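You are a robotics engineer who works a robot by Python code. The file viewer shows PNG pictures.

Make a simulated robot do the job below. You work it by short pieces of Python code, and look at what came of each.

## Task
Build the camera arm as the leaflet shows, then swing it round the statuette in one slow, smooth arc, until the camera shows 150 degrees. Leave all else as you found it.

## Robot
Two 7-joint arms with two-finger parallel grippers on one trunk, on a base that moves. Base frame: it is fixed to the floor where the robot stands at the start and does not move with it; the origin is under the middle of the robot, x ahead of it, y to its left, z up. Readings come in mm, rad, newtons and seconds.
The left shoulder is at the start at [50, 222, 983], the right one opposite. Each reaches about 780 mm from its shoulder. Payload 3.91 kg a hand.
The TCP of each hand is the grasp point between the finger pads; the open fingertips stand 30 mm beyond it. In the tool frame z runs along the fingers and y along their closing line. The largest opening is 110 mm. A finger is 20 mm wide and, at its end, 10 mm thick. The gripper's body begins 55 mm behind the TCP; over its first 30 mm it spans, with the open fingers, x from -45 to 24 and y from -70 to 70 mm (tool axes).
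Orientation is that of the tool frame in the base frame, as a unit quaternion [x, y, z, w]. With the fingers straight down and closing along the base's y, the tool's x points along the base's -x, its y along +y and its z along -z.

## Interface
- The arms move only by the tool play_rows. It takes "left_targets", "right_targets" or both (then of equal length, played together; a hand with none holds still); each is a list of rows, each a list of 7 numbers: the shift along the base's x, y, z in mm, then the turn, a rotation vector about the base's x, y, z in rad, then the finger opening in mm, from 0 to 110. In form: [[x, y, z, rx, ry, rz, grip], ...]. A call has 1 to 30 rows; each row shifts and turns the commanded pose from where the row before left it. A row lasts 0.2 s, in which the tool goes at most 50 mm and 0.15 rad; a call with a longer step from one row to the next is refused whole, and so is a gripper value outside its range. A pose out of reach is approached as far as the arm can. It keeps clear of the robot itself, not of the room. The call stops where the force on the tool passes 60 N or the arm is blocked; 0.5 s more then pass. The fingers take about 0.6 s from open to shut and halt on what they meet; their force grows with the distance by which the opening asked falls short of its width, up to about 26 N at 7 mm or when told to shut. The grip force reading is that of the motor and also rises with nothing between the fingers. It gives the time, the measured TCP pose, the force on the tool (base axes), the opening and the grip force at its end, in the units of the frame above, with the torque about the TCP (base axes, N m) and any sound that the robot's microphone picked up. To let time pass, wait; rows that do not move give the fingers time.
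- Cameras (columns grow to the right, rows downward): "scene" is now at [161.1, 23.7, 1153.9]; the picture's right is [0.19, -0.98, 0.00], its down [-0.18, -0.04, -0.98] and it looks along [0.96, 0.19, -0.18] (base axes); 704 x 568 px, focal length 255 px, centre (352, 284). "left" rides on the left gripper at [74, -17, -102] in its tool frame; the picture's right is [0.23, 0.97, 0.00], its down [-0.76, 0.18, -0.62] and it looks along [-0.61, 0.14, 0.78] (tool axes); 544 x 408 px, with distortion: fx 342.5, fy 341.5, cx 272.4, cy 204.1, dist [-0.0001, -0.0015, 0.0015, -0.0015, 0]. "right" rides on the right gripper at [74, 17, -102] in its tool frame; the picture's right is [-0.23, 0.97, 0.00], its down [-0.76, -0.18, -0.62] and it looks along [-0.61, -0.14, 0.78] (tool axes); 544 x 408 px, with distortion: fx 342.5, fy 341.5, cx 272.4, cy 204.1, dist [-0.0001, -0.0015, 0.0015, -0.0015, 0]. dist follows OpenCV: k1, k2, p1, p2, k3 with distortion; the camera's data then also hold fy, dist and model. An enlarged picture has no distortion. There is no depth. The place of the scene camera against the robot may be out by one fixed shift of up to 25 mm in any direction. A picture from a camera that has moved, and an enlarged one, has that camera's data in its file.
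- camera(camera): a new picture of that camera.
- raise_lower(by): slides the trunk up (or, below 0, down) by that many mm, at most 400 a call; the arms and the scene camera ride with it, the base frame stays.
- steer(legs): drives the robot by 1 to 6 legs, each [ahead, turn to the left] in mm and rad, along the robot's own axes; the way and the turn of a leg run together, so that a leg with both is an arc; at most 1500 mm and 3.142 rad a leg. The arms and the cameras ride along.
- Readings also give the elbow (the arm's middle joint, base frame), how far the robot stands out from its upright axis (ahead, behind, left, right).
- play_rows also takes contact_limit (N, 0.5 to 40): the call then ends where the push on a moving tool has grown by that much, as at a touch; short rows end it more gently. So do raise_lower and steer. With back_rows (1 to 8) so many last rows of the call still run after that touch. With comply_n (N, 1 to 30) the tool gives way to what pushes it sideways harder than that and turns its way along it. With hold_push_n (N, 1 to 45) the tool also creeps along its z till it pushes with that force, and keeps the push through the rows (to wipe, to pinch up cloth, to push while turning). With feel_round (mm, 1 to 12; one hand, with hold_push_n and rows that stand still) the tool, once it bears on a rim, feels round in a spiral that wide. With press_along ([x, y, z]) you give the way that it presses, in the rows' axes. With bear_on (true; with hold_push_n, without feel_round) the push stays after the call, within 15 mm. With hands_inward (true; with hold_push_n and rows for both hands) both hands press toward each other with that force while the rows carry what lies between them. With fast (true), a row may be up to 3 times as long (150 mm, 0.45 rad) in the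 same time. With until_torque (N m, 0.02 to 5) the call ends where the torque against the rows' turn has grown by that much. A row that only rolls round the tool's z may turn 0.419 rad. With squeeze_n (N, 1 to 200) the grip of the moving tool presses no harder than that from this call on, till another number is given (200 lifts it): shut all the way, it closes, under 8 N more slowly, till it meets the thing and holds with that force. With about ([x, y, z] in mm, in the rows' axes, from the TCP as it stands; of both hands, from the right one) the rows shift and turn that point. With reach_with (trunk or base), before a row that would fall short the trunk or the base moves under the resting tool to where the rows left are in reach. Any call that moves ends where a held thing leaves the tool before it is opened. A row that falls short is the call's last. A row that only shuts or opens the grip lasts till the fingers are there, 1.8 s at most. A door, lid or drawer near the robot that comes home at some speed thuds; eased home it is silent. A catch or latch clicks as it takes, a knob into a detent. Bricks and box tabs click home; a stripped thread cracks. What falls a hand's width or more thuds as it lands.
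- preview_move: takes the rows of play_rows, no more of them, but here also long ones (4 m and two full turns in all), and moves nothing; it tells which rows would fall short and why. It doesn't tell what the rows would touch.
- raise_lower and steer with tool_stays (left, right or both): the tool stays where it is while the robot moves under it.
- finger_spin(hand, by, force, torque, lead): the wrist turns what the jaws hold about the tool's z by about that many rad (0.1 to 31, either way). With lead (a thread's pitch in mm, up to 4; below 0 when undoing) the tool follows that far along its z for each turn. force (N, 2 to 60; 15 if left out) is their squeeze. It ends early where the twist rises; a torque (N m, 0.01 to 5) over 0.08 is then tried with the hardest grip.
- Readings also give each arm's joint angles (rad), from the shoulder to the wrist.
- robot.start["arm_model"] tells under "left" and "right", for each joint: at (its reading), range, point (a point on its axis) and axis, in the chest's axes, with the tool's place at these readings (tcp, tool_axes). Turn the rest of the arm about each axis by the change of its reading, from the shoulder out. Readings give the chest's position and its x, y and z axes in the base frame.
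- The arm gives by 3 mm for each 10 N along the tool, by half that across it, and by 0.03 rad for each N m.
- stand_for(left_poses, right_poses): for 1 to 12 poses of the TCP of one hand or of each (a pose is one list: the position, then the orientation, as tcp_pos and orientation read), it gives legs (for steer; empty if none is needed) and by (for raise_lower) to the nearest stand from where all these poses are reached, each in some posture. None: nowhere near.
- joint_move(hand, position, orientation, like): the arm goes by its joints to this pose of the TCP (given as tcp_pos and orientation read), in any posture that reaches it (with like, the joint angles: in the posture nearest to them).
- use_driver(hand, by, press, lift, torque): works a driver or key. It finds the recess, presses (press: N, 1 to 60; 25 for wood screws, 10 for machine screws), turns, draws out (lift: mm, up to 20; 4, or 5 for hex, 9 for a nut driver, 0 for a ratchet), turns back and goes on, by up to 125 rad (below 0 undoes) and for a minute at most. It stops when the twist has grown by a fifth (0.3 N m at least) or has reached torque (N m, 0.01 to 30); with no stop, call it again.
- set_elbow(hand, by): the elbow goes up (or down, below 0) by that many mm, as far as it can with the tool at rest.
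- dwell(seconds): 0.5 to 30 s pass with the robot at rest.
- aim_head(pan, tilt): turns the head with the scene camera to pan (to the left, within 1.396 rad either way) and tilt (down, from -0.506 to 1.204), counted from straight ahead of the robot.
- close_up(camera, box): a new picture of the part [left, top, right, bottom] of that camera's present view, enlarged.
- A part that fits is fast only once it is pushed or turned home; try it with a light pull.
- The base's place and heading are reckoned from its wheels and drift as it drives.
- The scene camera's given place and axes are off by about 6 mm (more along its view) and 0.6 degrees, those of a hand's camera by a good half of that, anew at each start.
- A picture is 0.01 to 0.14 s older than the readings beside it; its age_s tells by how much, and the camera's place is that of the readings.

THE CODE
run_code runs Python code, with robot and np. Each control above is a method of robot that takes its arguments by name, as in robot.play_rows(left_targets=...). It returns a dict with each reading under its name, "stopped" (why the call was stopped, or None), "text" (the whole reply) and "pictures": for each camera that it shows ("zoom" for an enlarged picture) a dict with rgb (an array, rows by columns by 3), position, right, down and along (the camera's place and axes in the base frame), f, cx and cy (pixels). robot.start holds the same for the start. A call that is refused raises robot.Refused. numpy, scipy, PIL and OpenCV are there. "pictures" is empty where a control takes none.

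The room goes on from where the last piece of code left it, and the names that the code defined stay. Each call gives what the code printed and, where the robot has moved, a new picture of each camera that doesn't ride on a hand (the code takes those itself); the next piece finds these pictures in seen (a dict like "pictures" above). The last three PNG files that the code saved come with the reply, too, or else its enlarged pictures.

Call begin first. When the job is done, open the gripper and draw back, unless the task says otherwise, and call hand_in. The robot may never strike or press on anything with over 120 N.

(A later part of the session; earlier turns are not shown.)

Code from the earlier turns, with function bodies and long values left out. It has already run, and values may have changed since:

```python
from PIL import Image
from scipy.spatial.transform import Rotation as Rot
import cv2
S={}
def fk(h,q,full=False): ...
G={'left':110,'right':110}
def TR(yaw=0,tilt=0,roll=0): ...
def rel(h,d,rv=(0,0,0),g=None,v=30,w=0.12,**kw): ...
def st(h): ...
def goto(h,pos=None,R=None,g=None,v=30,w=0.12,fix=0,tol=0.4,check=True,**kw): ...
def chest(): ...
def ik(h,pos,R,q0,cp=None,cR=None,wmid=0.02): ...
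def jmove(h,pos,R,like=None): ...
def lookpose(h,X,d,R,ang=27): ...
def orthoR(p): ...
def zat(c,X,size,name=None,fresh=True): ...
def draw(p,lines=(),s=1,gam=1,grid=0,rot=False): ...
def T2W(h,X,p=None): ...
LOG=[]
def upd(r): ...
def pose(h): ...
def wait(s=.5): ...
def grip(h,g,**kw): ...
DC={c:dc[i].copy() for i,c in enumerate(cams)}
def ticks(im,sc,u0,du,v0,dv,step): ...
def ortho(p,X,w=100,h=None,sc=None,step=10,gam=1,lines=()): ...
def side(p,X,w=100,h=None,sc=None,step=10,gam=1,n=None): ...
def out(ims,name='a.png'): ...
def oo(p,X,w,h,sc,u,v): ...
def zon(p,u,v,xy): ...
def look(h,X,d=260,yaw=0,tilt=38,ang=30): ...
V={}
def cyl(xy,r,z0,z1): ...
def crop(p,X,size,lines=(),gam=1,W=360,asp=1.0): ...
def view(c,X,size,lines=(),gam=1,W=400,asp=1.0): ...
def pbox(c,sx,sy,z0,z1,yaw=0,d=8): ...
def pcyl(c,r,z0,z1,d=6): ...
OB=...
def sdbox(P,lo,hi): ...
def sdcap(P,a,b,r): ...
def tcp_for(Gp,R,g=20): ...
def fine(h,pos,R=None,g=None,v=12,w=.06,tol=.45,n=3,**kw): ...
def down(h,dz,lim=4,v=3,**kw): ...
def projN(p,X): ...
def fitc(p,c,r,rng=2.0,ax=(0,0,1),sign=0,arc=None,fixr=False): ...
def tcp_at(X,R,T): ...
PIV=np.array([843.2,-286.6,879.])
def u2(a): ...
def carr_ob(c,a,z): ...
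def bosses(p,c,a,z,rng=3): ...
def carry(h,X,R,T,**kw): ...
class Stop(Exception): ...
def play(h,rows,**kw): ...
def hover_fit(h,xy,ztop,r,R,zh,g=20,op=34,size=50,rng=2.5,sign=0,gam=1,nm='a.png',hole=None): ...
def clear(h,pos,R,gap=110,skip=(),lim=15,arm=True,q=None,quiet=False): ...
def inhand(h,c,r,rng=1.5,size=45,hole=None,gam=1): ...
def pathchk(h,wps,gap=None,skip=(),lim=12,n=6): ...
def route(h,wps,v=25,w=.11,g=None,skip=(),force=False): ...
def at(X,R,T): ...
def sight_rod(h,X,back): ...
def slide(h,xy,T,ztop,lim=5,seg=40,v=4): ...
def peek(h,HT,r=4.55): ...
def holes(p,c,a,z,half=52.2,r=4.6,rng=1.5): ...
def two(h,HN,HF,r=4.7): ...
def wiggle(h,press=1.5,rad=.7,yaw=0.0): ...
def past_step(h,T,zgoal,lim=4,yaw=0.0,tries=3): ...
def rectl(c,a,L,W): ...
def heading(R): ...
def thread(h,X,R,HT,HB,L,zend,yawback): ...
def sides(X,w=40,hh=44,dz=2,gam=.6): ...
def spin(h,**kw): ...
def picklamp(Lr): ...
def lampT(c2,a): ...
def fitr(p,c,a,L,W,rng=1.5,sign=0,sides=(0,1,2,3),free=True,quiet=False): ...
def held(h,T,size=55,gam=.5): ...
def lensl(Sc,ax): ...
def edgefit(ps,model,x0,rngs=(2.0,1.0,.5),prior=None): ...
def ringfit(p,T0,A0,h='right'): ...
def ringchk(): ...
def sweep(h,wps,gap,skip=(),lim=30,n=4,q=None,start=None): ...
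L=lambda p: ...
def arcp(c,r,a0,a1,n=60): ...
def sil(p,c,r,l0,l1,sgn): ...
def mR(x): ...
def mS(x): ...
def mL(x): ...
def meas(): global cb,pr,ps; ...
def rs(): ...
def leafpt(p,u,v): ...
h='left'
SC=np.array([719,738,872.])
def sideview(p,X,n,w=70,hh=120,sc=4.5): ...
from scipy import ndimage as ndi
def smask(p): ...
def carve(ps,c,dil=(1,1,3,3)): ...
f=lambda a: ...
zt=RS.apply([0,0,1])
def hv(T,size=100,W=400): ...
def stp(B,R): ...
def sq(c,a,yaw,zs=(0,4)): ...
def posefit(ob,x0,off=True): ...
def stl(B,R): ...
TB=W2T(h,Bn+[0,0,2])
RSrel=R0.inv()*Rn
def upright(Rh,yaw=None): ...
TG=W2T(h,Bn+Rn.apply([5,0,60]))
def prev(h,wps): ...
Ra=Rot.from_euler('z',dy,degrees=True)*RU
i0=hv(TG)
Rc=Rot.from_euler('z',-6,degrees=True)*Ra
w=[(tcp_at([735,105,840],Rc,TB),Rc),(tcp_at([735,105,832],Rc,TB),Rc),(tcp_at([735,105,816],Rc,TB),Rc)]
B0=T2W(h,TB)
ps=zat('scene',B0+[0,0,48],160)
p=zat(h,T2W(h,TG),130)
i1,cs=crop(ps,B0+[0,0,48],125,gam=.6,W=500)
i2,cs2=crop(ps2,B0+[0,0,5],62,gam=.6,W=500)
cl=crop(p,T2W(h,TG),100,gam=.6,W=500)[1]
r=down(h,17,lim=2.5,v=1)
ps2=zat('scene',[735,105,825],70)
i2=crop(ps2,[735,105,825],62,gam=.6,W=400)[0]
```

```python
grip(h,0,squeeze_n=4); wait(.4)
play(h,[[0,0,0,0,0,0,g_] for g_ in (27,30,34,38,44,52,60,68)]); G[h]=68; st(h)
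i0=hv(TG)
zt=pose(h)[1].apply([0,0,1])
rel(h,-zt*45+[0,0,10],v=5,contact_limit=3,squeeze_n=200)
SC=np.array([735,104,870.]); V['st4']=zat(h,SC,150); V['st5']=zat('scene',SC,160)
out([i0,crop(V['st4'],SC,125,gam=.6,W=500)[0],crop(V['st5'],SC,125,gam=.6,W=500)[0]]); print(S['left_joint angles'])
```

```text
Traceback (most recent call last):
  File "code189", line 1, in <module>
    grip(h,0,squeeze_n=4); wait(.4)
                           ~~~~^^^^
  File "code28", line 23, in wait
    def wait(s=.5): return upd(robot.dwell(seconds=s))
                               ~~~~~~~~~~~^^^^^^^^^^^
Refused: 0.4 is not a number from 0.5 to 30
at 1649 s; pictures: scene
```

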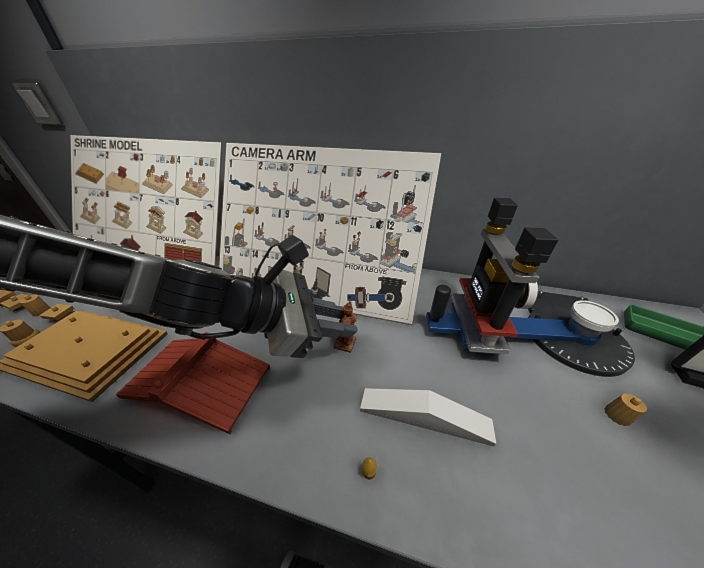

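```python
play(h,[[0,0,0,0,0,0,g_] for g_ in (29,33,38,44,52,60,68)]); G[h]=68; st(h)
i0=hv(TG)
zt=pose(h)[1].apply([0,0,1])
rel(h,-zt*45+[0,0,10],v=5,contact_limit=3,squeeze_n=200)
SC=np.array([735,104,870.]); V['st4']=zat(h,SC,150); V['st5']=zat('scene',SC,160)
out([i0,crop(V['st4'],SC,125,gam=.6,W=500)[0],crop(V['st5'],SC,125,gam=.6,W=500)[0]]); print(S['left_joint angles'])
```

```text
left: p=[719.66 112.78 891.97] F=[0.4, 0.0, -0.1] T=[0.0, -0.02, 0.02] gap=67.5 gf=0.0 t=1651.2
[-0.728, 2.028, 0.497, 2.409, -2.332, 0.267, 0.679]
at 1654 s; pictures: scene, a.png
```

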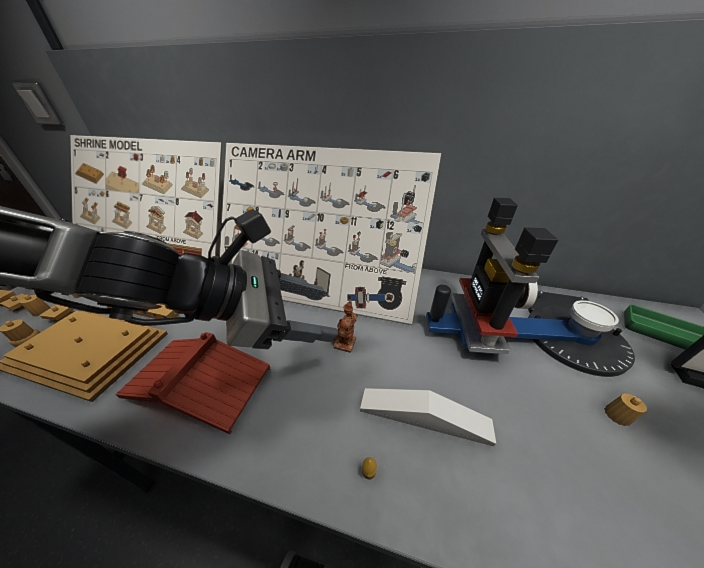

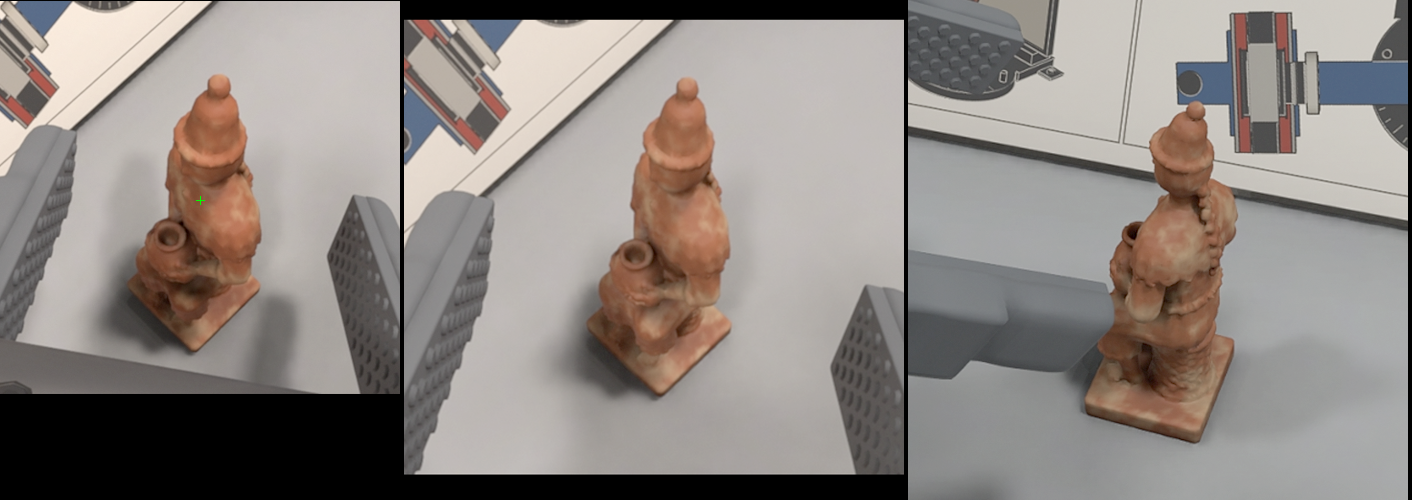

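```python
OB['statue']=pcyl([735,104],22,820,923)
r=upd(robot.raise_lower(by=70)); print(r['stopped'],S['chest position'])
p0,R0=pose('left')
w=[(p0+[-5,60,50],R0),(np.array([700,380,1080]),TR(-20,40)),(np.array([690,450,1100]),TR(0,20))]
print(prev('left',w)); sweep('left',w,68,n=2)
route('left',w,v=25); print(S['left_joint angles'],S['left_elbow'])
upd(robot.aim_head(pan=0.9,tilt=0.55))
z2=zat('scene',[690,690,830],420)
print(z2['position'],V['st0']['position'])
out([ortho(V['st0'],[690,730,830],200,200,2.6,step=20,gam=.7),ortho(z2,[690,730,830],200,200,2.6,step=20,gam=.7)],'a.png'); out([draw(z2,gam=.7)],'b.png')
```

```text
None [303.6, -0.1, 1134.4]
every row is in reach
[ 694.  172. 1021.] [] [-0.43  1.94  0.29  2.4  -1.69  0.26  0.04] e0.00 [ 418.  497. 1229.]
[ 691.  202. 1046.] [] [-0.11  1.77  0.11  2.37 -1.32  0.48 -0.35] e0.00 [ 379.  513. 1193.]
[ 696.  291. 1063.] [] [ 0.73  1.79 -0.59  2.29 -1.32  0.73 -0.14] e0.00 [ 329.  515. 1187.]
[ 700.  380. 1080.] [] [ 0.83  1.84 -0.62  2.13 -1.32  0.97  0.05] e0.00 [ 313.  512. 1193.]
[ 695.  415. 1090.] [] [ 0.53  1.9  -0.31  2.01 -1.27  1.14  0.16] e0.00 [ 324.  506. 1223.]
[ 690.  450. 1100.] [] [ 0.27  1.99 -0.1   1.86 -1.21  1.29  0.23] e0.00 [ 341.  495. 1253.]
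  >> left hand out of reach, approached as far as the arm can: row 7 (row 7: joint 2, 5 at its end (1 is at the shoulder); short by 11.0 mm and 0.052 rad)
  goto err left [ 0.21 32.13  6.87] [0.8  3.57 6.88]
  >> left hand out of reach, approached as far as the arm can: row 1 (row 1: joint 2, 5 at its end (1 is at the shoulder); short by 16.0 mm and 0.087 rad)
  goto err left [-10.07  99.75  26.41] [ 4.74 23.34 25.99]
[0.094, 2.559, -0.485, 2.19, -2.861, -0.356, 1.798] [346.5, 393.7, 1380.3]
[ 421.2    85.66 1254.64] [ 421.19   85.56 1337.64]
at 1661 s; pictures: scene, a.png, b.png
```

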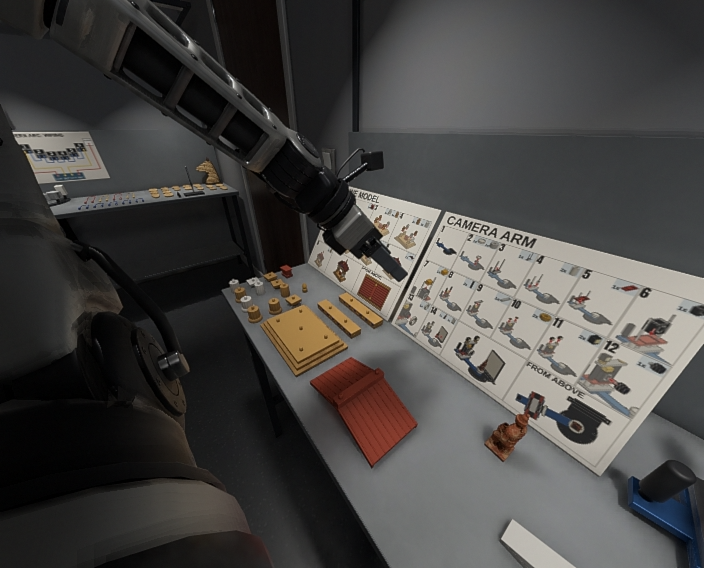

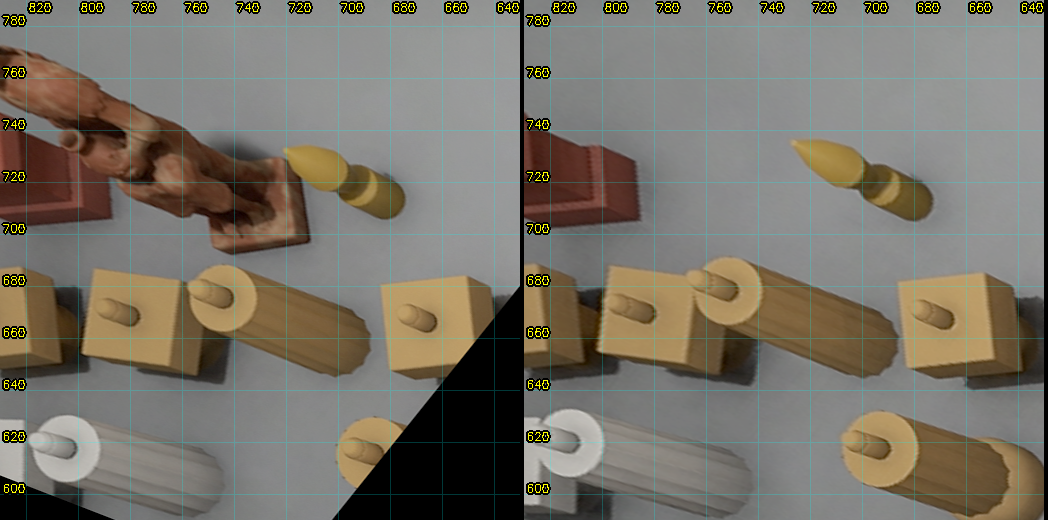

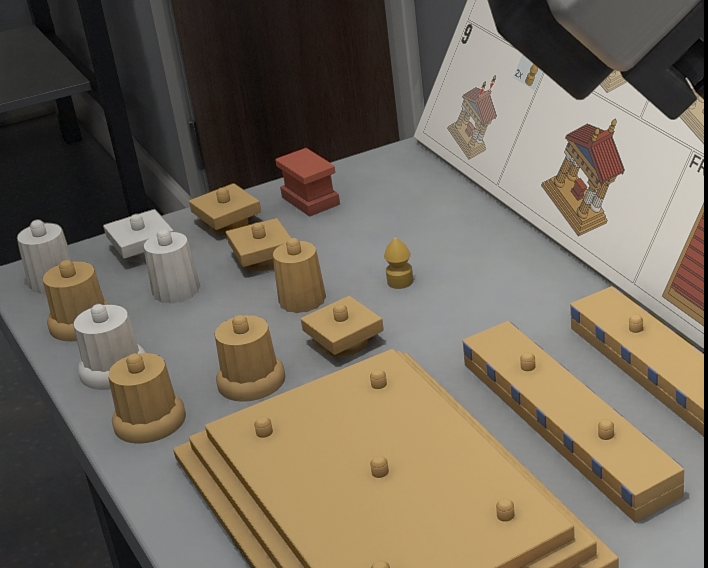

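```python
def jsweep(h,q1,gap=110,n=8,lim=60):
    q0=np.array(S[h+'_joint angles']); cp,cR=chest()
    for s in np.linspace(0,1,n+1):
        q=q0+(np.array(q1)-q0)*s; T,Rt=fk(h,q); P=cR@T+cp; R=Rot.from_matrix(cR@Rt)
        print(P.round(),R.apply([0,0,1]).round(2),sorted(clear(h,P,R,gap=gap,lim=lim,q=q,quiet=True)))
PK=np.array([680,420,1110.]); RK=TR(0,20)
q,e,el,mg=ik('left',PK,RK,[0.8,1.7,-0.7,2.1,-1.4,1.1,0.2],wmid=.005); print(q,e,el)
jsweep('left',q,68)
```

```text
[ 0.29  1.86  0.05  1.95 -1.31  1.45  0.38] 0.0006873062550869185 [ 348.2   507.41 1221.27]
[ 700.  350. 1072.] [ 0.62 -0.3  -0.73] []
[ 743.  366. 1106.] [ 0.79 -0.2  -0.57] []
[ 769.  392. 1135.] [ 0.88 -0.06 -0.46] []
[ 779.  421. 1152.] [ 0.9   0.1  -0.42] []
[ 776.  445. 1154.] [ 0.86  0.23 -0.46] []
[ 763.  459. 1145.] [ 0.77  0.29 -0.57] []
[ 741.  458. 1130.] [ 0.65  0.27 -0.71] []
[ 713.  444. 1116.] [ 0.51  0.17 -0.85] []
[ 680.  420. 1110.] [ 0.34  0.   -0.94] []
at 1661 s; pictures: none, as the robot has not moved
```

```python
jmove('left',PK,RK,like=q)
h='right'
upd(robot.aim_head(pan=0.2,tilt=0.65))
SC=np.array([735,104,870.])
R=TR(20,72); P=lookpose(h,SC,215,R,10); print(P)
w=[(np.array([650,-120,1080]),TR(25,40)),(P+[0,0,40],R),(P,R)]
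print(prev(h,w)); sweep(h,w,76,n=2)
print(S['right_joint angles'])
```

```text
left [678.9, 420.8, 1110.2] [0.288, 1.874, 0.035, 1.95, -1.299, 1.435, 0.372] [344.8, 507.2, 1227.0]
[632.39  53.02 868.06]
right hand would fall short: row 1, 2, 3 (row 1: joint 4 at its end (1 is at the shoulder); short by 17.0 mm and 0.035 rad; another posture of the arm reaches the last pose; with reach_with the robot looks for a place from which t
[ 670. -225. 1125.] [] [ 1.96  1.24 -1.34  2.3  -1.44  1.54  0.8 ] e0.00 [ 459. -496. 1184.]
[ 650. -120. 1080.] [] [ 2.27  0.96 -1.83  2.5  -1.71  1.15  1.2 ] e0.77 [ 499. -453. 1253.]
[641. -33. 994.] [] [ 1.73  0.43 -1.87  2.5  -2.62  1.53  1.83] e2.57 [ 629. -327. 1174.]
[632.  53. 908.] [(27, 'finial', 'motor')] [ 1.76 -0.3  -2.37  2.23 -2.85  1.81  2.55] e0.00 [ 631. -120. 1173.]
[632.  53. 888.] [(7, 'finial', 'motor'), (17, 'pedW', 'f+')] [ 1.73 -0.36 -2.44  2.19 -2.85  1.8   2.62] e0.00 [ 626. -105. 1164.]
[632.  53. 868.] [(-10, 'finial', 'motor'), (-1, 'pedW', 'f+'), (22, 'table', 'motor')] [ 1.69 -0.39 -2.49  2.14 -2.85  1.79  2.66] e0.30 [ 623.  -96. 1152.]
[1.815, 1.246, -1.077, 1.927, -1.403, 1.911, 0.55]
at 1665 s; pictures: scene
```

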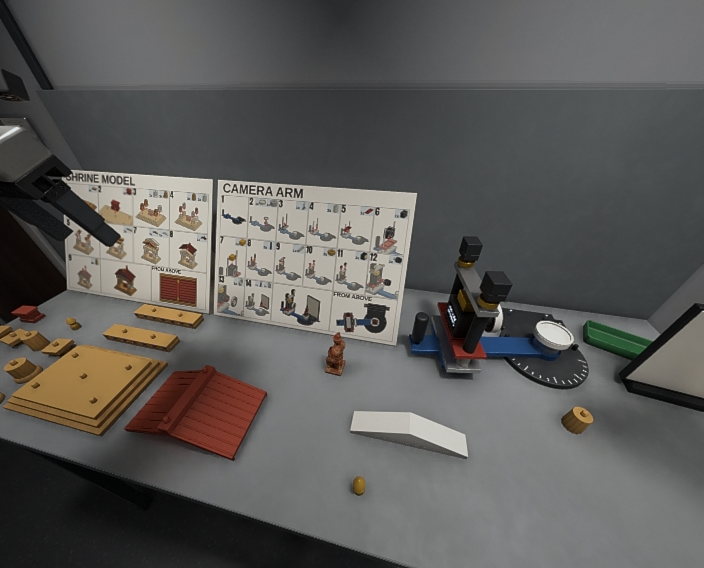

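```python
V['st6']=zat('scene',SC,150)
R=TR(45,45); P=lookpose(h,SC,235,R,22); print(P)
w=[(np.array([700,-170,1100]),TR(35,25)),(np.array([680,-20,1030]),TR(45,38)),(P,R)]
print(prev(h,w)); sweep(h,w,76,n=2,lim=40)
```

```text
[695.72  42.68 959.78]
every row is in reach
[ 695. -250. 1135.] [] [ 2.05  1.19 -1.47  2.08 -1.34  1.61  0.55] e0.00 [ 467. -490. 1197.]
[ 700. -170. 1100.] [] [ 1.97  1.03 -1.5   2.15 -1.4   1.42  0.55] e0.00 [ 509. -467. 1202.]
[ 690.  -95. 1065.] [(9, 'lampN', 'f+'), (31, 'rodN', 'f+'), (37, 'nutN', 'f+')] [ 1.83  0.88 -1.49  2.27 -1.62  1.26  0.75] e0.00 [ 550. -438. 1190.]
[ 680.  -20. 1030.] [] [ 1.72  0.67 -1.54  2.3  -1.93  1.17  0.95] e0.00 [ 595. -391. 1171.]
[688.  11. 995.] [] [ 1.58  0.57 -1.57  2.27 -2.17  1.15  1.04] e0.00 [ 614. -366. 1138.]
[696.  43. 960.] [(35, 'statue', 'f-')] [ 1.43  0.48 -1.59  2.19 -2.4   1.14  1.09] e0.00 [ 624. -340. 1096.]
at 1665 s; pictures: scene, 2262_zoom.png
```

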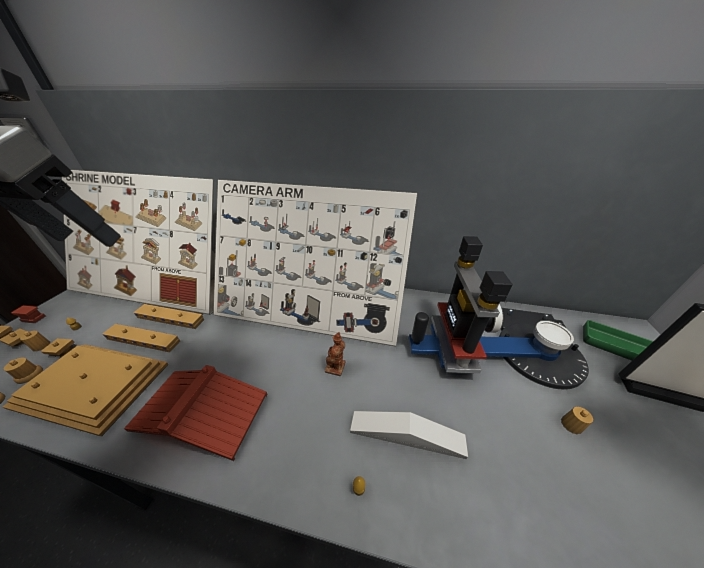

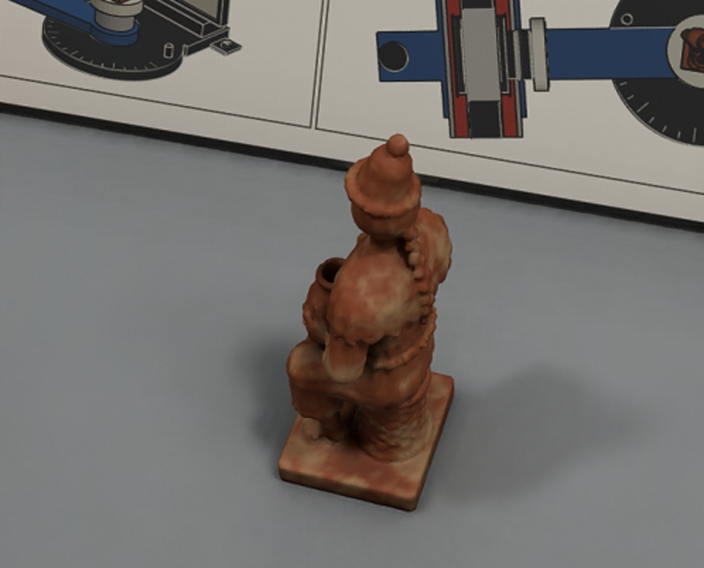

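```python
w=[(np.array([695,-170,1125]),TR(35,25)),(np.array([680,-10,1090]),TR(45,35)),(P,R)]
print(prev(h,w)); sweep(h,w,76,n=3,lim=40)
route(h,w,v=22); print(S['right_joint angles'],S['right_elbow'])
V['st7']=zat(h,SC,150)
R=TR(0,25); P=lookpose(h,SC,215,R,27); print(P)
w=[(P,R)]; print(prev(h,w)); sweep(h,w,76,n=3,lim=40)
out([crop(V['st7'],SC,125,gam=.6,W=500)[0]])
```

```text
every row is in reach
[ 692. -277. 1155.] [] [ 2.06  1.22 -1.42  2.02 -1.32  1.71  0.55] e0.00 [ 459. -493. 1196.]
[ 694. -223. 1140.] [] [ 2.09  1.13 -1.51  2.09 -1.31  1.56  0.55] e0.00 [ 478. -482. 1209.]
[ 695. -170. 1125.] [] [ 2.04  1.02 -1.5   2.12 -1.33  1.46  0.55] e0.00 [ 507. -464. 1215.]
[ 690. -117. 1113.] [] [ 1.99  0.9  -1.49  2.18 -1.41  1.36  0.67] e0.00 [ 535. -442. 1219.]
[ 685.  -63. 1102.] [] [ 1.95  0.76 -1.49  2.2  -1.52  1.28  0.78] e0.00 [ 565. -412. 1223.]
[ 680.  -10. 1090.] [] [ 1.92  0.61 -1.5   2.19 -1.64  1.21  0.89] e0.00 [ 593. -375. 1224.]
[ 685.    8. 1047.] [] [ 1.79  0.57 -1.55  2.23 -1.89  1.16  0.99] e0.00 [ 608. -364. 1192.]
[ 690.   25. 1003.] [] [ 1.63  0.52 -1.59  2.23 -2.15  1.14  1.07] e0.00 [ 620. -352. 1150.]
[696.  43. 960.] [(35, 'statue', 'f-')] [ 1.43  0.48 -1.59  2.19 -2.4   1.14  1.09] e0.00 [ 624. -340. 1096.]
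[1.37, 0.482, -1.513, 2.197, -2.388, 1.183, 1.026] [620.8, -340.4, 1076.7]
[718.47  91.19 959.08]
every row is in reach
[704.  57. 960.] [(19, 'statue', 'f-')] [ 1.59  0.3  -1.66  2.08 -2.25  1.28  1.39] e0.00 [ 644. -291. 1133.]
[711.  74. 959.] [(10, 'statue', 'f-')] [ 1.74  0.12 -1.75  1.9  -2.03  1.33  1.63] e0.00 [ 648. -238. 1177.]
[718.  91. 959.] [(8, 'statue', 'f-')] [ 1.81 -0.04 -1.79  1.67 -1.79  1.38  1.75] e0.00 [ 643. -190. 1197.]
at 1671 s; pictures: scene, a.png
```

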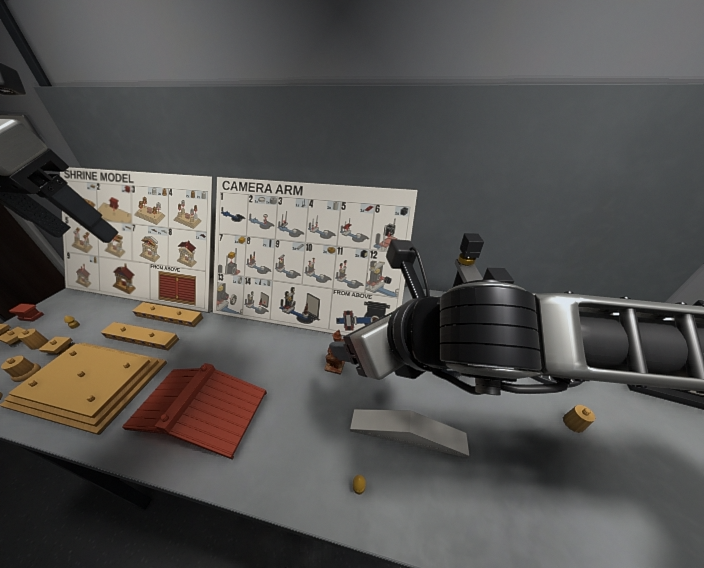

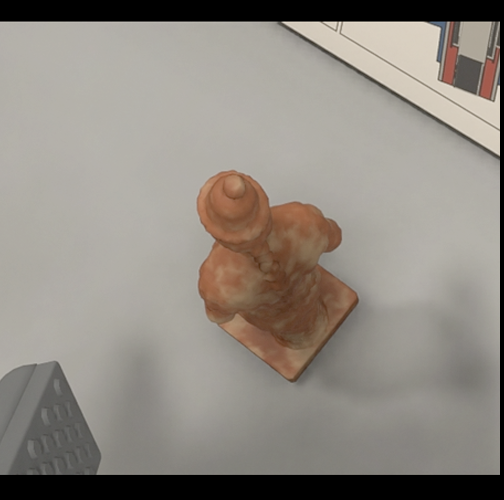

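```python
grip(h,100)
route(h,[(P+[0,0,8],R)],v=12,w=.08); print(S['right_joint angles'],S['right_elbow'])
V['st8']=zat(h,SC,150)
def smask(p):
    a=cv2.GaussianBlur(p['rgb'].astype(np.float32),(0,0),.8); m=((a[...,0]-a[...,2])/(a[...,0]+a[...,2]+10)>.15)&(a[...,0]>52)
    return ndi.binary_fill_holes(ndi.binary_closing(m,iterations=2))
out([ortho(V[k],[735,104,826],60,60,7,gam=.7) for k in('st4','st7','st8')],'a.png')
out([crop(V['st8'],SC,90,gam=.6,W=500)[0]],'b.png')
```

```text
[1.417, -0.038, -1.398, 1.66, -2.152, 1.784, 1.576] [647.4, -192.4, 1087.0]
at 1674 s; pictures: scene, a.png, b.png
```

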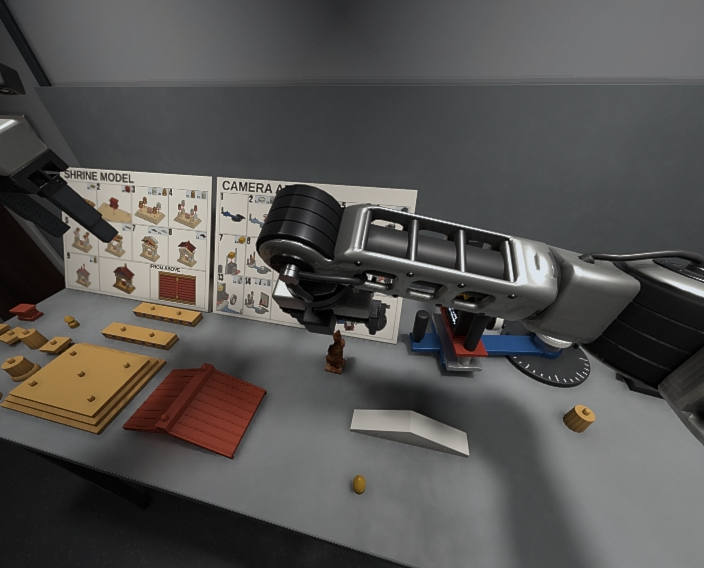

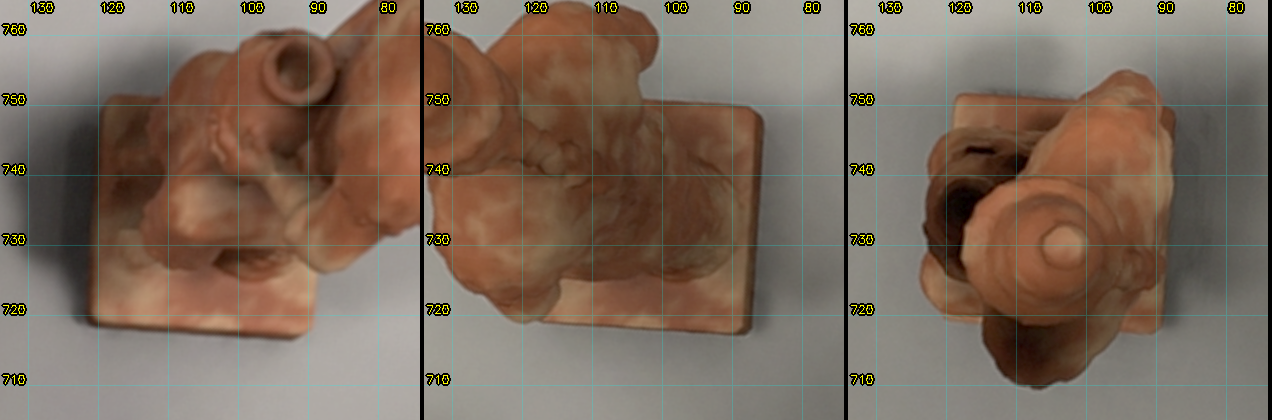

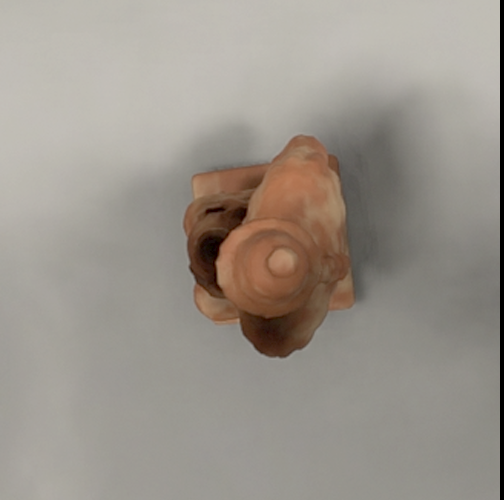

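```python
SB=np.array([734.4,103.8,820]); SY=-92.7
PA=(np.array([716.5,738.3,820]),Rot.from_euler('z',8,degrees=True)); PB=(SB,Rot.from_euler('z',SY,degrees=True))
g=np.stack(np.meshgrid(np.arange(-24,24.1,.75),np.arange(-24,24.1,.75),np.arange(.5,104,1),indexing='ij'),-1); X=g.reshape(-1,3)
views={'st1':PA,'st2':PA,'st4':PB,'st7':PB,'st8':PB,'st0':PA,'st3':PA,'st5':PB,'st6':PB}
def mk(k):
    p=V[k]; m=smask(p); B,R=views[k]; uv=projN(p,(B+R.apply([5,0,55]))[None])[0].astype(int); lab,_=ndi.label(ndi.binary_opening(m,iterations=2)); return lab==lab[uv[1],uv[0]]
M={k:mk(k) for k in views}; SH={k:np.zeros(2) for k in views}
# align each view by the hat knob's top
ims=[]
for k in views:
    p=V[k]; B,R=views[k]; ims.append(crop(p,B+[0,0,50],125,stl(B,R),gam=.6,W=300)[0])
    q=dict(p); q['rgb']=(p['rgb']*(.35+.65*M[k][...,None])).astype(np.uint8); ims[-1]=crop(q,B+[0,0,50],125,stl(B,R),gam=.6,W=300)[0]
Image.fromarray(np.vstack([np.hstack(ims[:5]),np.hstack(ims[5:]+[ims[0]*0])])).save('a.png')
```

```text
at 1674 s; pictures: a.png
```

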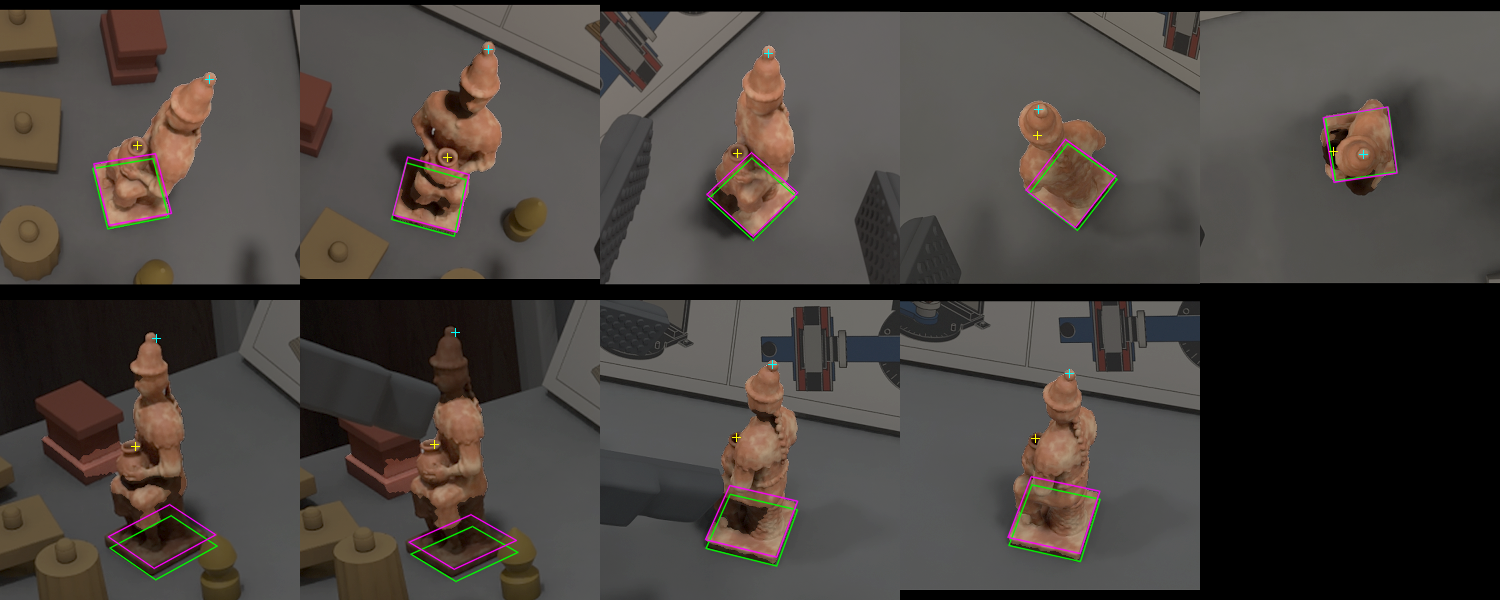

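```python
def smask2(p):
    a=cv2.GaussianBlur(p['rgb'].astype(np.float32),(0,0),.8); m=((a[...,0]-a[...,2])/(a[...,0]+a[...,2]+6)>.13)
    return ndi.binary_fill_holes(ndi.binary_closing(m,iterations=2))
ok=np.ones(len(X),bool)
for k,(B,R) in views.items():
    p=V[k]; m=smask2(p); d=2 if k in('st0','st3','st5','st6') else 1; m=ndi.binary_dilation(m,iterations=d)
    W_=B+R.apply(X)-(p['right']*2.2 if k in('st0','st3') else 0)
    uv=projN(p,W_).round().astype(int); H,W=m.shape; ins=(uv[:,0]>=0)&(uv[:,0]<W)&(uv[:,1]>=0)&(uv[:,1]<H); o=np.ones(len(X),bool); o[ins]=m[uv[ins,1],uv[ins,0]]; ok&=o
vox=ok.reshape(g.shape[:3]); PV=X[ok]; print('com',PV.mean(0),len(PV)*.5625)
def f(a,sx,sy): return cv2.resize((np.repeat(a[...,None],3,2)**.5*255/a.max()**.5).astype(np.uint8),None,fx=sx,fy=sy,interpolation=0)
ims=[ticks(f(vox.sum(0)[::-1,::-1].T,3.75,5),5,24,-1,104,-1,10),ticks(f(vox.sum(1)[:,::-1].T,3.75,5),5,-24,1,104,-1,10)]
sl=[ticks(f(vox[:,:,z_:z_+8].sum(2)[::-1,::-1],3.75,3.75),5,24,-1,24,-1,10) for z_ in(22,30,38,46,54,62)]
ims+=[np.vstack(sl[i:i+2]) for i in(0,2,4)]
out(ims)
for zz in range(8,100,5):
    P_=PV[(abs(PV[:,2]-zz)<1)]; c=P_[abs(P_[:,1])<10]; print(zz,'x(strip)',c[:,0].min(),c[:,0].max(),'y',P_[:,1].min(),P_[:,1].max())
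```

```text
com [ 2.31 -0.35 34.77] 56903.625
8 x(strip) -18.0 16.5 y -16.5 16.5
13 x(strip) -17.25 17.25 y -16.5 16.5
18 x(strip) -15.75 17.25 y -16.5 18.0
23 x(strip) -15.0 17.25 y -15.0 19.5
28 x(strip) -15.0 17.25 y -15.0 16.5
33 x(strip) -15.0 15.75 y -18.0 15.0
38 x(strip) -14.25 16.5 y -18.75 16.5
43 x(strip) -12.75 16.5 y -18.75 18.75
48 x(strip) -11.25 17.25 y -19.5 18.75
53 x(strip) -9.75 18.0 y -18.75 17.25
58 x(strip) -8.25 18.75 y -18.0 16.5
63 x(strip) -5.25 18.75 y -18.0 15.0
68 x(strip) -0.75 18.75 y -16.5 12.75
73 x(strip) 0.0 18.75 y -14.25 10.5
78 x(strip) 0.0 16.5 y -9.0 8.25
83 x(strip) -2.25 15.0 y -9.0 6.75
88 x(strip) -1.5 14.25 y -8.25 6.0
93 x(strip) 1.5 13.5 y -7.5 4.5
98 x(strip) 4.5 12.0 y -5.25 2.25
at 1674 s; pictures: a.png
```

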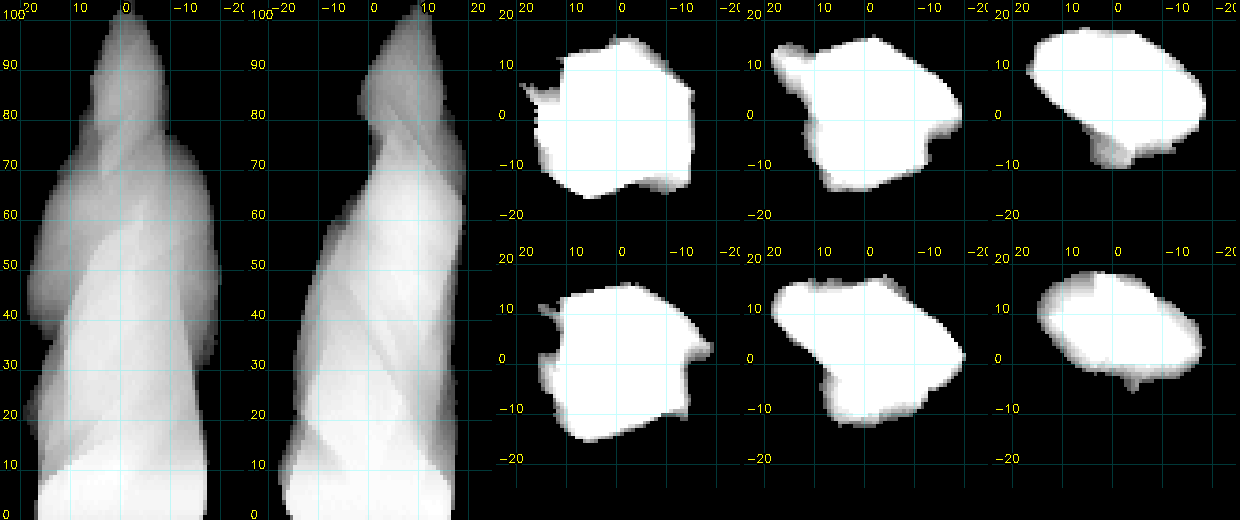

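```python
def gw(yaw,lean,zt=54,y0=0):
    R=Rot.from_euler('z',yaw,degrees=True)*Rot.from_euler('y',lean,degrees=True); L=R.inv().apply(PV-[2,y0,zt]); s=(abs(L[:,1])<10)&(L[:,2]>-29)&(L[:,2]<50)
    a_,b_=np.percentile(L[s,0],[.05,99.95]); return b_-a_,(a_+b_)/2
print('     ',list(range(-4,19,2)))
for yaw in range(-30,31,6): print(yaw,[round(gw(yaw,l)[0],1).item() for l in range(-4,19,2)])
print(gw(0,6),gw(-10,6))
```

```text
[-4, -2, 0, 2, 4, 6, 8, 10, 12, 14, 16, 18]
-30 [35.7, 34.6, 33.6, 32.7, 32.2, 32.1, 32.2, 32.3, 32.4, 32.6, 33.1, 34.8]
-24 [35.8, 34.9, 33.7, 32.9, 32.4, 32.4, 32.5, 32.7, 32.8, 33.1, 33.6, 35.4]
-18 [35.9, 34.9, 33.7, 32.9, 32.4, 32.5, 32.6, 32.9, 33.1, 33.3, 33.9, 35.9]
-12 [36.0, 34.8, 33.6, 32.6, 32.2, 32.3, 32.5, 32.8, 33.0, 33.3, 34.2, 36.2]
-6 [35.9, 34.7, 33.2, 32.1, 31.6, 32.1, 32.1, 32.4, 32.8, 33.1, 34.2, 36.5]
0 [35.8, 34.7, 33.0, 31.8, 31.2, 31.1, 31.4, 31.8, 32.5, 33.0, 34.3, 36.8]
6 [35.5, 34.4, 33.0, 31.8, 30.8, 30.5, 30.7, 31.3, 32.0, 32.7, 34.3, 36.8]
12 [35.9, 34.7, 33.0, 31.8, 31.0, 30.3, 30.0, 30.7, 31.5, 32.3, 34.2, 36.8]
18 [37.3, 36.1, 34.8, 33.2, 32.3, 31.2, 30.6, 30.6, 31.3, 32.1, 34.1, 36.8]
24 [38.4, 37.5, 36.3, 34.9, 34.1, 32.8, 32.3, 31.8, 32.0, 32.4, 34.3, 36.9]
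30 [39.5, 38.7, 37.6, 36.5, 35.7, 34.6, 34.0, 33.6, 33.4, 33.5, 34.7, 37.2]
(np.float64(31.149608216202786), np.float64(1.3475998788185413)) (np.float64(32.35539891547527), np.float64(1.103565249615058))
at 1674 s; pictures: none, as the robot has not moved
```

```python
Rrel=Rot.from_euler('z',4,degrees=True)*Rot.from_euler('y',6,degrees=True)*TR(90,0); Trel=np.array([3.3,0,54])
RG=PB[1]*Rrel; PG=SB+PB[1].apply(Trel); zt=RG.apply([0,0,1]); print(PG,zt,RG.apply([1,0,0]))
w=[(PG-zt*92,RG),(PG-zt*40,RG),(PG,RG)]
print(prev(h,w)); sweep(h,w,62,n=2,lim=40,skip=('statue',))
Rd=Rrel; Pd=np.r_[PIV[:2],880.5]+Trel; clear(h,Pd,Rd,gap=62,lim=50)
```

```text
[734.24 100.5  874.  ] [-0.    0.1  -0.99] [ 1.    0.02 -0.  ]
every row is in reach
[726.  92. 966.] [] [ 1.63  0.01 -1.56  1.53 -1.73  1.52  1.51] e0.00 [ 651. -205. 1147.]
[734.  91. 965.] [] [ 1.72  0.01 -1.68  1.36 -1.38  1.4   1.31] e0.00 [ 649. -204. 1171.]
[734.  94. 940.] [] [ 1.67 -0.   -1.71  1.35 -1.42  1.36  1.31] e0.00 [ 650. -201. 1157.]
[734.  96. 914.] [] [ 1.6  -0.01 -1.7   1.34 -1.48  1.35  1.32] e0.00 [ 651. -198. 1137.]
[734.  98. 894.] [(40, 'table', 'f+')] [ 1.55 -0.02 -1.7   1.32 -1.53  1.34  1.32] e0.00 [ 651. -195. 1121.]
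[734. 101. 874.] [(20, 'table', 'f+'), (36, 'lampN', 'fore')] [ 1.5  -0.03 -1.7   1.3  -1.58  1.33  1.31] e0.00 [ 650. -192. 1105.]
clear right [ 846. -287.  934.] [(17, 'riser', 'f+'), (35, 'base', 'f+')]  q=[ 1.65  0.67 -1.74  1.13 -1.43  1.58 -1.2 ] ikerr=0.00
at 1674 s; pictures: scene
```

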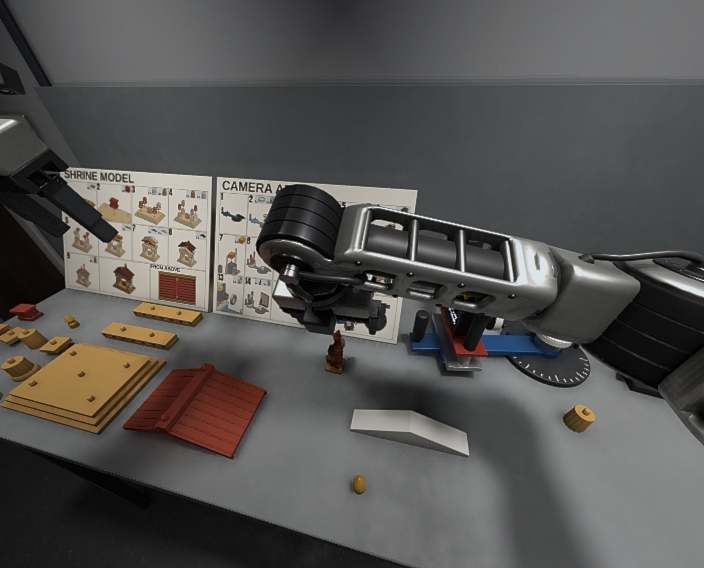

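```python
goto(h,*w[0],v=8,w=.06); grip(h,62)
upd(robot.set_elbow(hand=h,by=60)); print(S['right_elbow'],S['right_joint angles'])
fine(h,w[1][0],RG,v=8,contact_limit=3,n=2); print(S['right_elbow']); clear(h,PG,RG,gap=62,lim=50,skip=('statue',))
print(fine(h,PG,RG,v=5,contact_limit=3)); st(h); print(S['right_elbow'])
SG=SB+[0,0,55]
p0=zat(h,SG,130); s0=zat('scene',SG,150)
grip(h,0,squeeze_n=5); wait(.6); st(h)
p=zat(h,SG,130); ps=zat('scene',SG,150)
out([crop(x_,SG,110,stl(*PB),gam=.6,W=350)[0] for x_ in(p0,p,s0,ps)])
```

```text
[651.1, -199.0, 1148.0] [1.639, 0.003, -1.567, 1.344, -1.485, 1.489, 1.321]
[649.9, -199.4, 1123.5]
clear right [734. 101. 874.] [(20, 'table', 'f+'), (37, 'lampN', 'fore'), (41, 'leaf', 'cam')]  q=[ 1.5  -0.03 -1.7   1.29 -1.58  1.33  1.31] ikerr=0.00
(array([-0.44, -0.39, -0.09]), array([ 0.23, -0.21, -0.3 ]))
right: p=[734.69 100.89 874.09] F=[-0.4, -0.7, -0.2] T=[0.0, -0.01, -0.05] gap=62.1 gf=0.0 t=1685.0
[649.5, -190.6, 1099.4]
Traceback (most recent call last):
  File "code201", line 6, in <module>
    p0=zat(h,SG,130); s0=zat('scene',SG,150)
                         ~~~^^^^^^^^^^^^^^^^
  File "code23", line 23, in zat
    f=cam(c) if fresh else LAST[c]; H,W=f['rgb'].shape[:2]; u,v=proj(f,X); z=(np.array(X)-f['position'])@f['along']
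      ~~~^^^
  File "code23", line 14, in cam
    p=corr(robot.camera(camera=c)['pictures'][c],c); LAST[c]=p
  File "code28", line 18, in corr
    t=t+R@DC[c][3:]+(SH if c=='scene' else 0); R=R@Rot.from_rotvec(DC[c][:3]*1e-3).as_matrix()
      ~~~~~~~~~~~~~^^~~~~~~~~~~~~~~~~~~~~~~~~
TypeError: unsupported operand type(s) for +: 'float' and 'dict'
at 1685 s; pictures: scene, 2292_zoom.png
```

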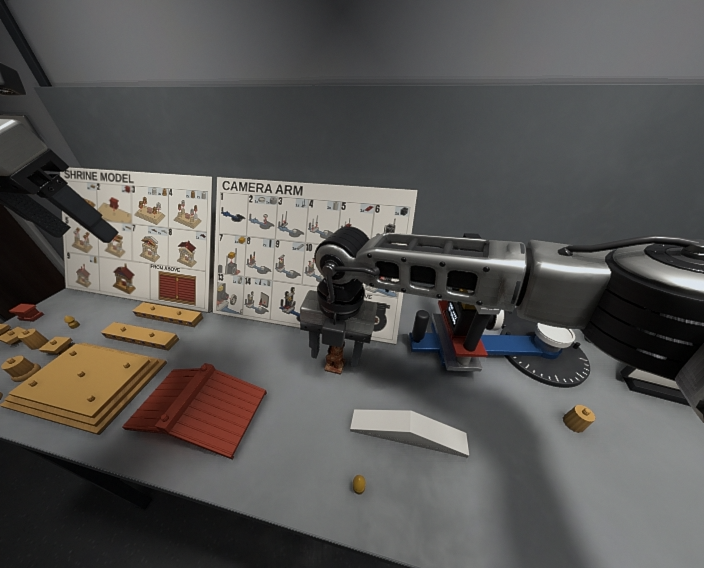

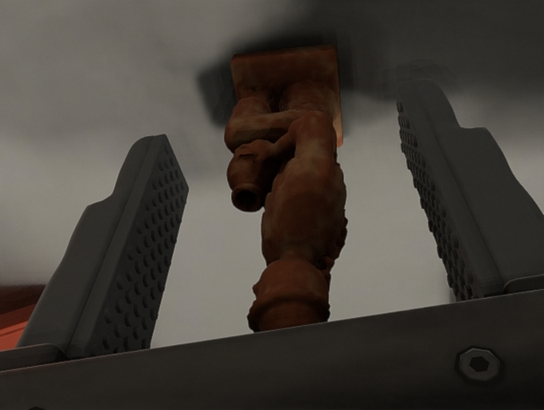

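```python
print({k:(v if k not in('rgb','tool') else '..') for k,v in V['st6'].items()})
print({k:(v if k!='rgb' else '..') for k,v in seen['scene'].items()})
print(DC, S['chest position'], len(LOG), type(LOG[-1]))
import types
used={}
for n,fn in list(globals().items()):
    if isinstance(fn,types.FunctionType):
        for nm in fn.__code__.co_names:
            if nm in globals() and not isinstance(globals()[nm],(types.FunctionType,types.ModuleType,type)): used.setdefault(nm,[]).append(n)
print(used)
```

```text
{'position': array([ 456.26,   15.2 , 1242.36]), 'right': array([ 0.2 , -0.98, -0.  ]), 'down': array([-0.6 , -0.12, -0.79]), 'along': array([ 0.78,  0.16, -0.61]), 'f': np.float64(2158.9413430667823), 'cx': 508.3, 'cy': -271.8, 'age_s': 0.038, 'rgb': '..', 'tool': '..', 'corr': True, 'cam': 'scene'}
{'position': array([ 452.2,   22.5, 1245. ]), 'right': array([ 0.2 , -0.98,  0.  ]), 'down': array([-0.59, -0.12, -0.8 ]), 'along': array([ 0.78,  0.16, -0.61]), 'f': 254.7, 'cx': 352.0, 'cy': 284.0, 'age_s': 0.045, 'rgb': '..'}
{'left': array([-5.03,  2.47, -7.18,  1.66,  4.32, -3.51]), 'right': array([ 3.95,  0.79,  1.01, -0.3 , -0.64,  6.21]), 'scene': array([-2.16,  2.58,  4.01,  3.64,  0.72,  1.51])} [302.5, 0.6, 1129.7] 1032 <class 'dict'>
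{'S': ['upd', 'pose', 'st', 'chest', 'fing', 'rs', 'clear', 'down', 'pathchk', 'route', 'slide', 'past_step', 'spin', 'picklamp', 'ringchk', 'sweep', 'jsweep'], 'LOG': ['upd', 'sample'], 'robot': ['zoom', 'cam', 'play', 'goto', 'jmove', 'sample', 'tour', 'wait', 'pathchk', 'spin', 'prev'], 'LAST': ['cam', 'zat'], 'ZT': ['oz'], 'AM': ['fk', 'ik', 'iks', 'fk2'], 'T': ['fk', 'pose', 'chest', 'ik', 'orthoR', 'corr', 'fk2', 'parts', 'res2', 'pbox', 'clear'], 'KX': ['pose'], 'BASE': ['pose'], 'G': ['rel', 'goto', 'grip', 'fine', 'pathchk', 'route', 'wiggle', 'spin', 'prev'], 'x': ['ik', 'fitc', 'fitr', 'edgefit', 'posefit'], 'CAMT': ['lookpose', 'parts'], 'CAL': ['grab'], 'SC': ['rect'], 'V': ['mk'], 'views': ['mk'], 'LF': ['L', 'mR', 'mL', 'meas'], 'ah': ['L', 'rs', 'sil', 'mR', 'mS', 'mL', 'meas'], 'h': ['L', 'rs', 'parts', 'picklamp', 'lampT', 'ringchk', 'meas', 'hv'], 'GB': ['L', 'rs', 'meas'], 'NP': ['unpack'], 'ng': ['unpack', 'res2'], 'X0_': ['unpack'], 'vR': ['res'], 'vc': ['res'], 'vg': ['res'], 'vt': ['res'], 'oi': ['res'], 'oj': ['res'], 'vK': ['res'], 'ouv': ['res'], 'MOUNT': ['corr', 'res2'], 'DC': ['corr'], 'SH': ['corr'], 'DF': ['corr'], 'CL': ['sample'], 'tv': ['rs', 'arcp', 'sil', 'mR', 'meas'], 'zv': ['rs', 'arcp', 'sil', 'mS', 'mL', 'meas'], 'LF2': ['rs', 'meas'], 'Q': ['parts'], 'CR': ['parts'], 'cp': ['parts'], 'tp': ['parts'], 'tR': ['parts'], 'kp': ['parts'], 'M0': ['parts'], 'kR': ['parts'], 'FO': ['res2'], 'cams': ['res2'], 'OB': ['clear'], 'RF': ['two'], 'RN': ['two'], 'GT': ['ringchk'], 'GA': ['ringchk'], 'pr': ['mR', 'meas'], 'cb': ['mS', 'meas'], 'ps': ['mL', 'meas'], 'TB': ['stp'], 'a': ['stl'], 'MK': ['stl'], 'MJ': ['stl'], 'RSrel': ['upright'], 'PV': ['gw']}
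at 1685 s; pictures: none, as the robot has not moved
```

```python
import linecache,glob,re
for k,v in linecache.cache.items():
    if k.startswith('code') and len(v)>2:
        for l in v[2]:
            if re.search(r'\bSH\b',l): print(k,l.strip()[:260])
print(glob.glob('**/*2262*',recursive=True),glob.glob('/tmp/**/*2262*',recursive=True))
for r_ in LOG[-40:]: 
    if 1660<r_['clock']<1668: print(r_['clock'],r_['chest position'])
p=V['st6']; R=orthoR(seen['scene']); print(p['position']-R@DC['scene'][3:]-(seen['scene']['position']-np.array(S['chest position'])))
```

```text
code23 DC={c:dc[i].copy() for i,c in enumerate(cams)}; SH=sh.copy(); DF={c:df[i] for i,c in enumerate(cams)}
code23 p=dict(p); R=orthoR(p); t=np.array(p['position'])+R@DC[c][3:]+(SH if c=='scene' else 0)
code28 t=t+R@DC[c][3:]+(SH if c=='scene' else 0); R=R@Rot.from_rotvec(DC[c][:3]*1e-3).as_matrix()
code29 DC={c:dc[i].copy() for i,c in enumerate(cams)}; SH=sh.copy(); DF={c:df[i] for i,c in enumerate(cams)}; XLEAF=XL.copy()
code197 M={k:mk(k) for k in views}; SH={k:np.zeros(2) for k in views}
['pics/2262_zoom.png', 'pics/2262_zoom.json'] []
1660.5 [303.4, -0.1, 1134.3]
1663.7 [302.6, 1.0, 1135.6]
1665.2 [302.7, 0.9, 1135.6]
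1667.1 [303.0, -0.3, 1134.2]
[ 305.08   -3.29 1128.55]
at 1685 s; pictures: none, as the robot has not moved
```

```python
import json
j=json.load(open('pics/2262_zoom.json')); print(j)
jj={k:np.array(v) if isinstance(v,list) else v for k,v in j.items()}
SH=V['st6']['position']-jj['position']-orthoR(jj)@DC['scene'][3:]; print('SH',SH)
SG=SB+[0,0,55]
p0=zat(h,SG,130); s0=zat('scene',SG,150)
grip(h,0,squeeze_n=5); wait(.6); st(h)
p=zat(h,SG,130); ps=zat('scene',SG,150)
out([crop(x_,SG,110,stl(*PB),gam=.55,W=370)[0] for x_ in(p0,p,s0,ps)])
```

```text
{'position': [452.2, 22.5, 1250.4], 'right': [0.2012, -0.9795, 0.0], 'down': [-0.5935, -0.1219, -0.7956], 'along': [0.7793, 0.1601, -0.6059], 'f': 2159.2, 'cx': 508.8, 'cy': -271.3, 'age_s': 0.038}
SH [ 2.58 -3.89 -6.55]
right: p=[734.71 100.92 874.29] F=[-0.4, 0.0, 0.5] T=[0.01, 0.0, -0.01] gap=29.5 gf=6.7 t=1688.2
at 1688 s; pictures: scene, a.png
```

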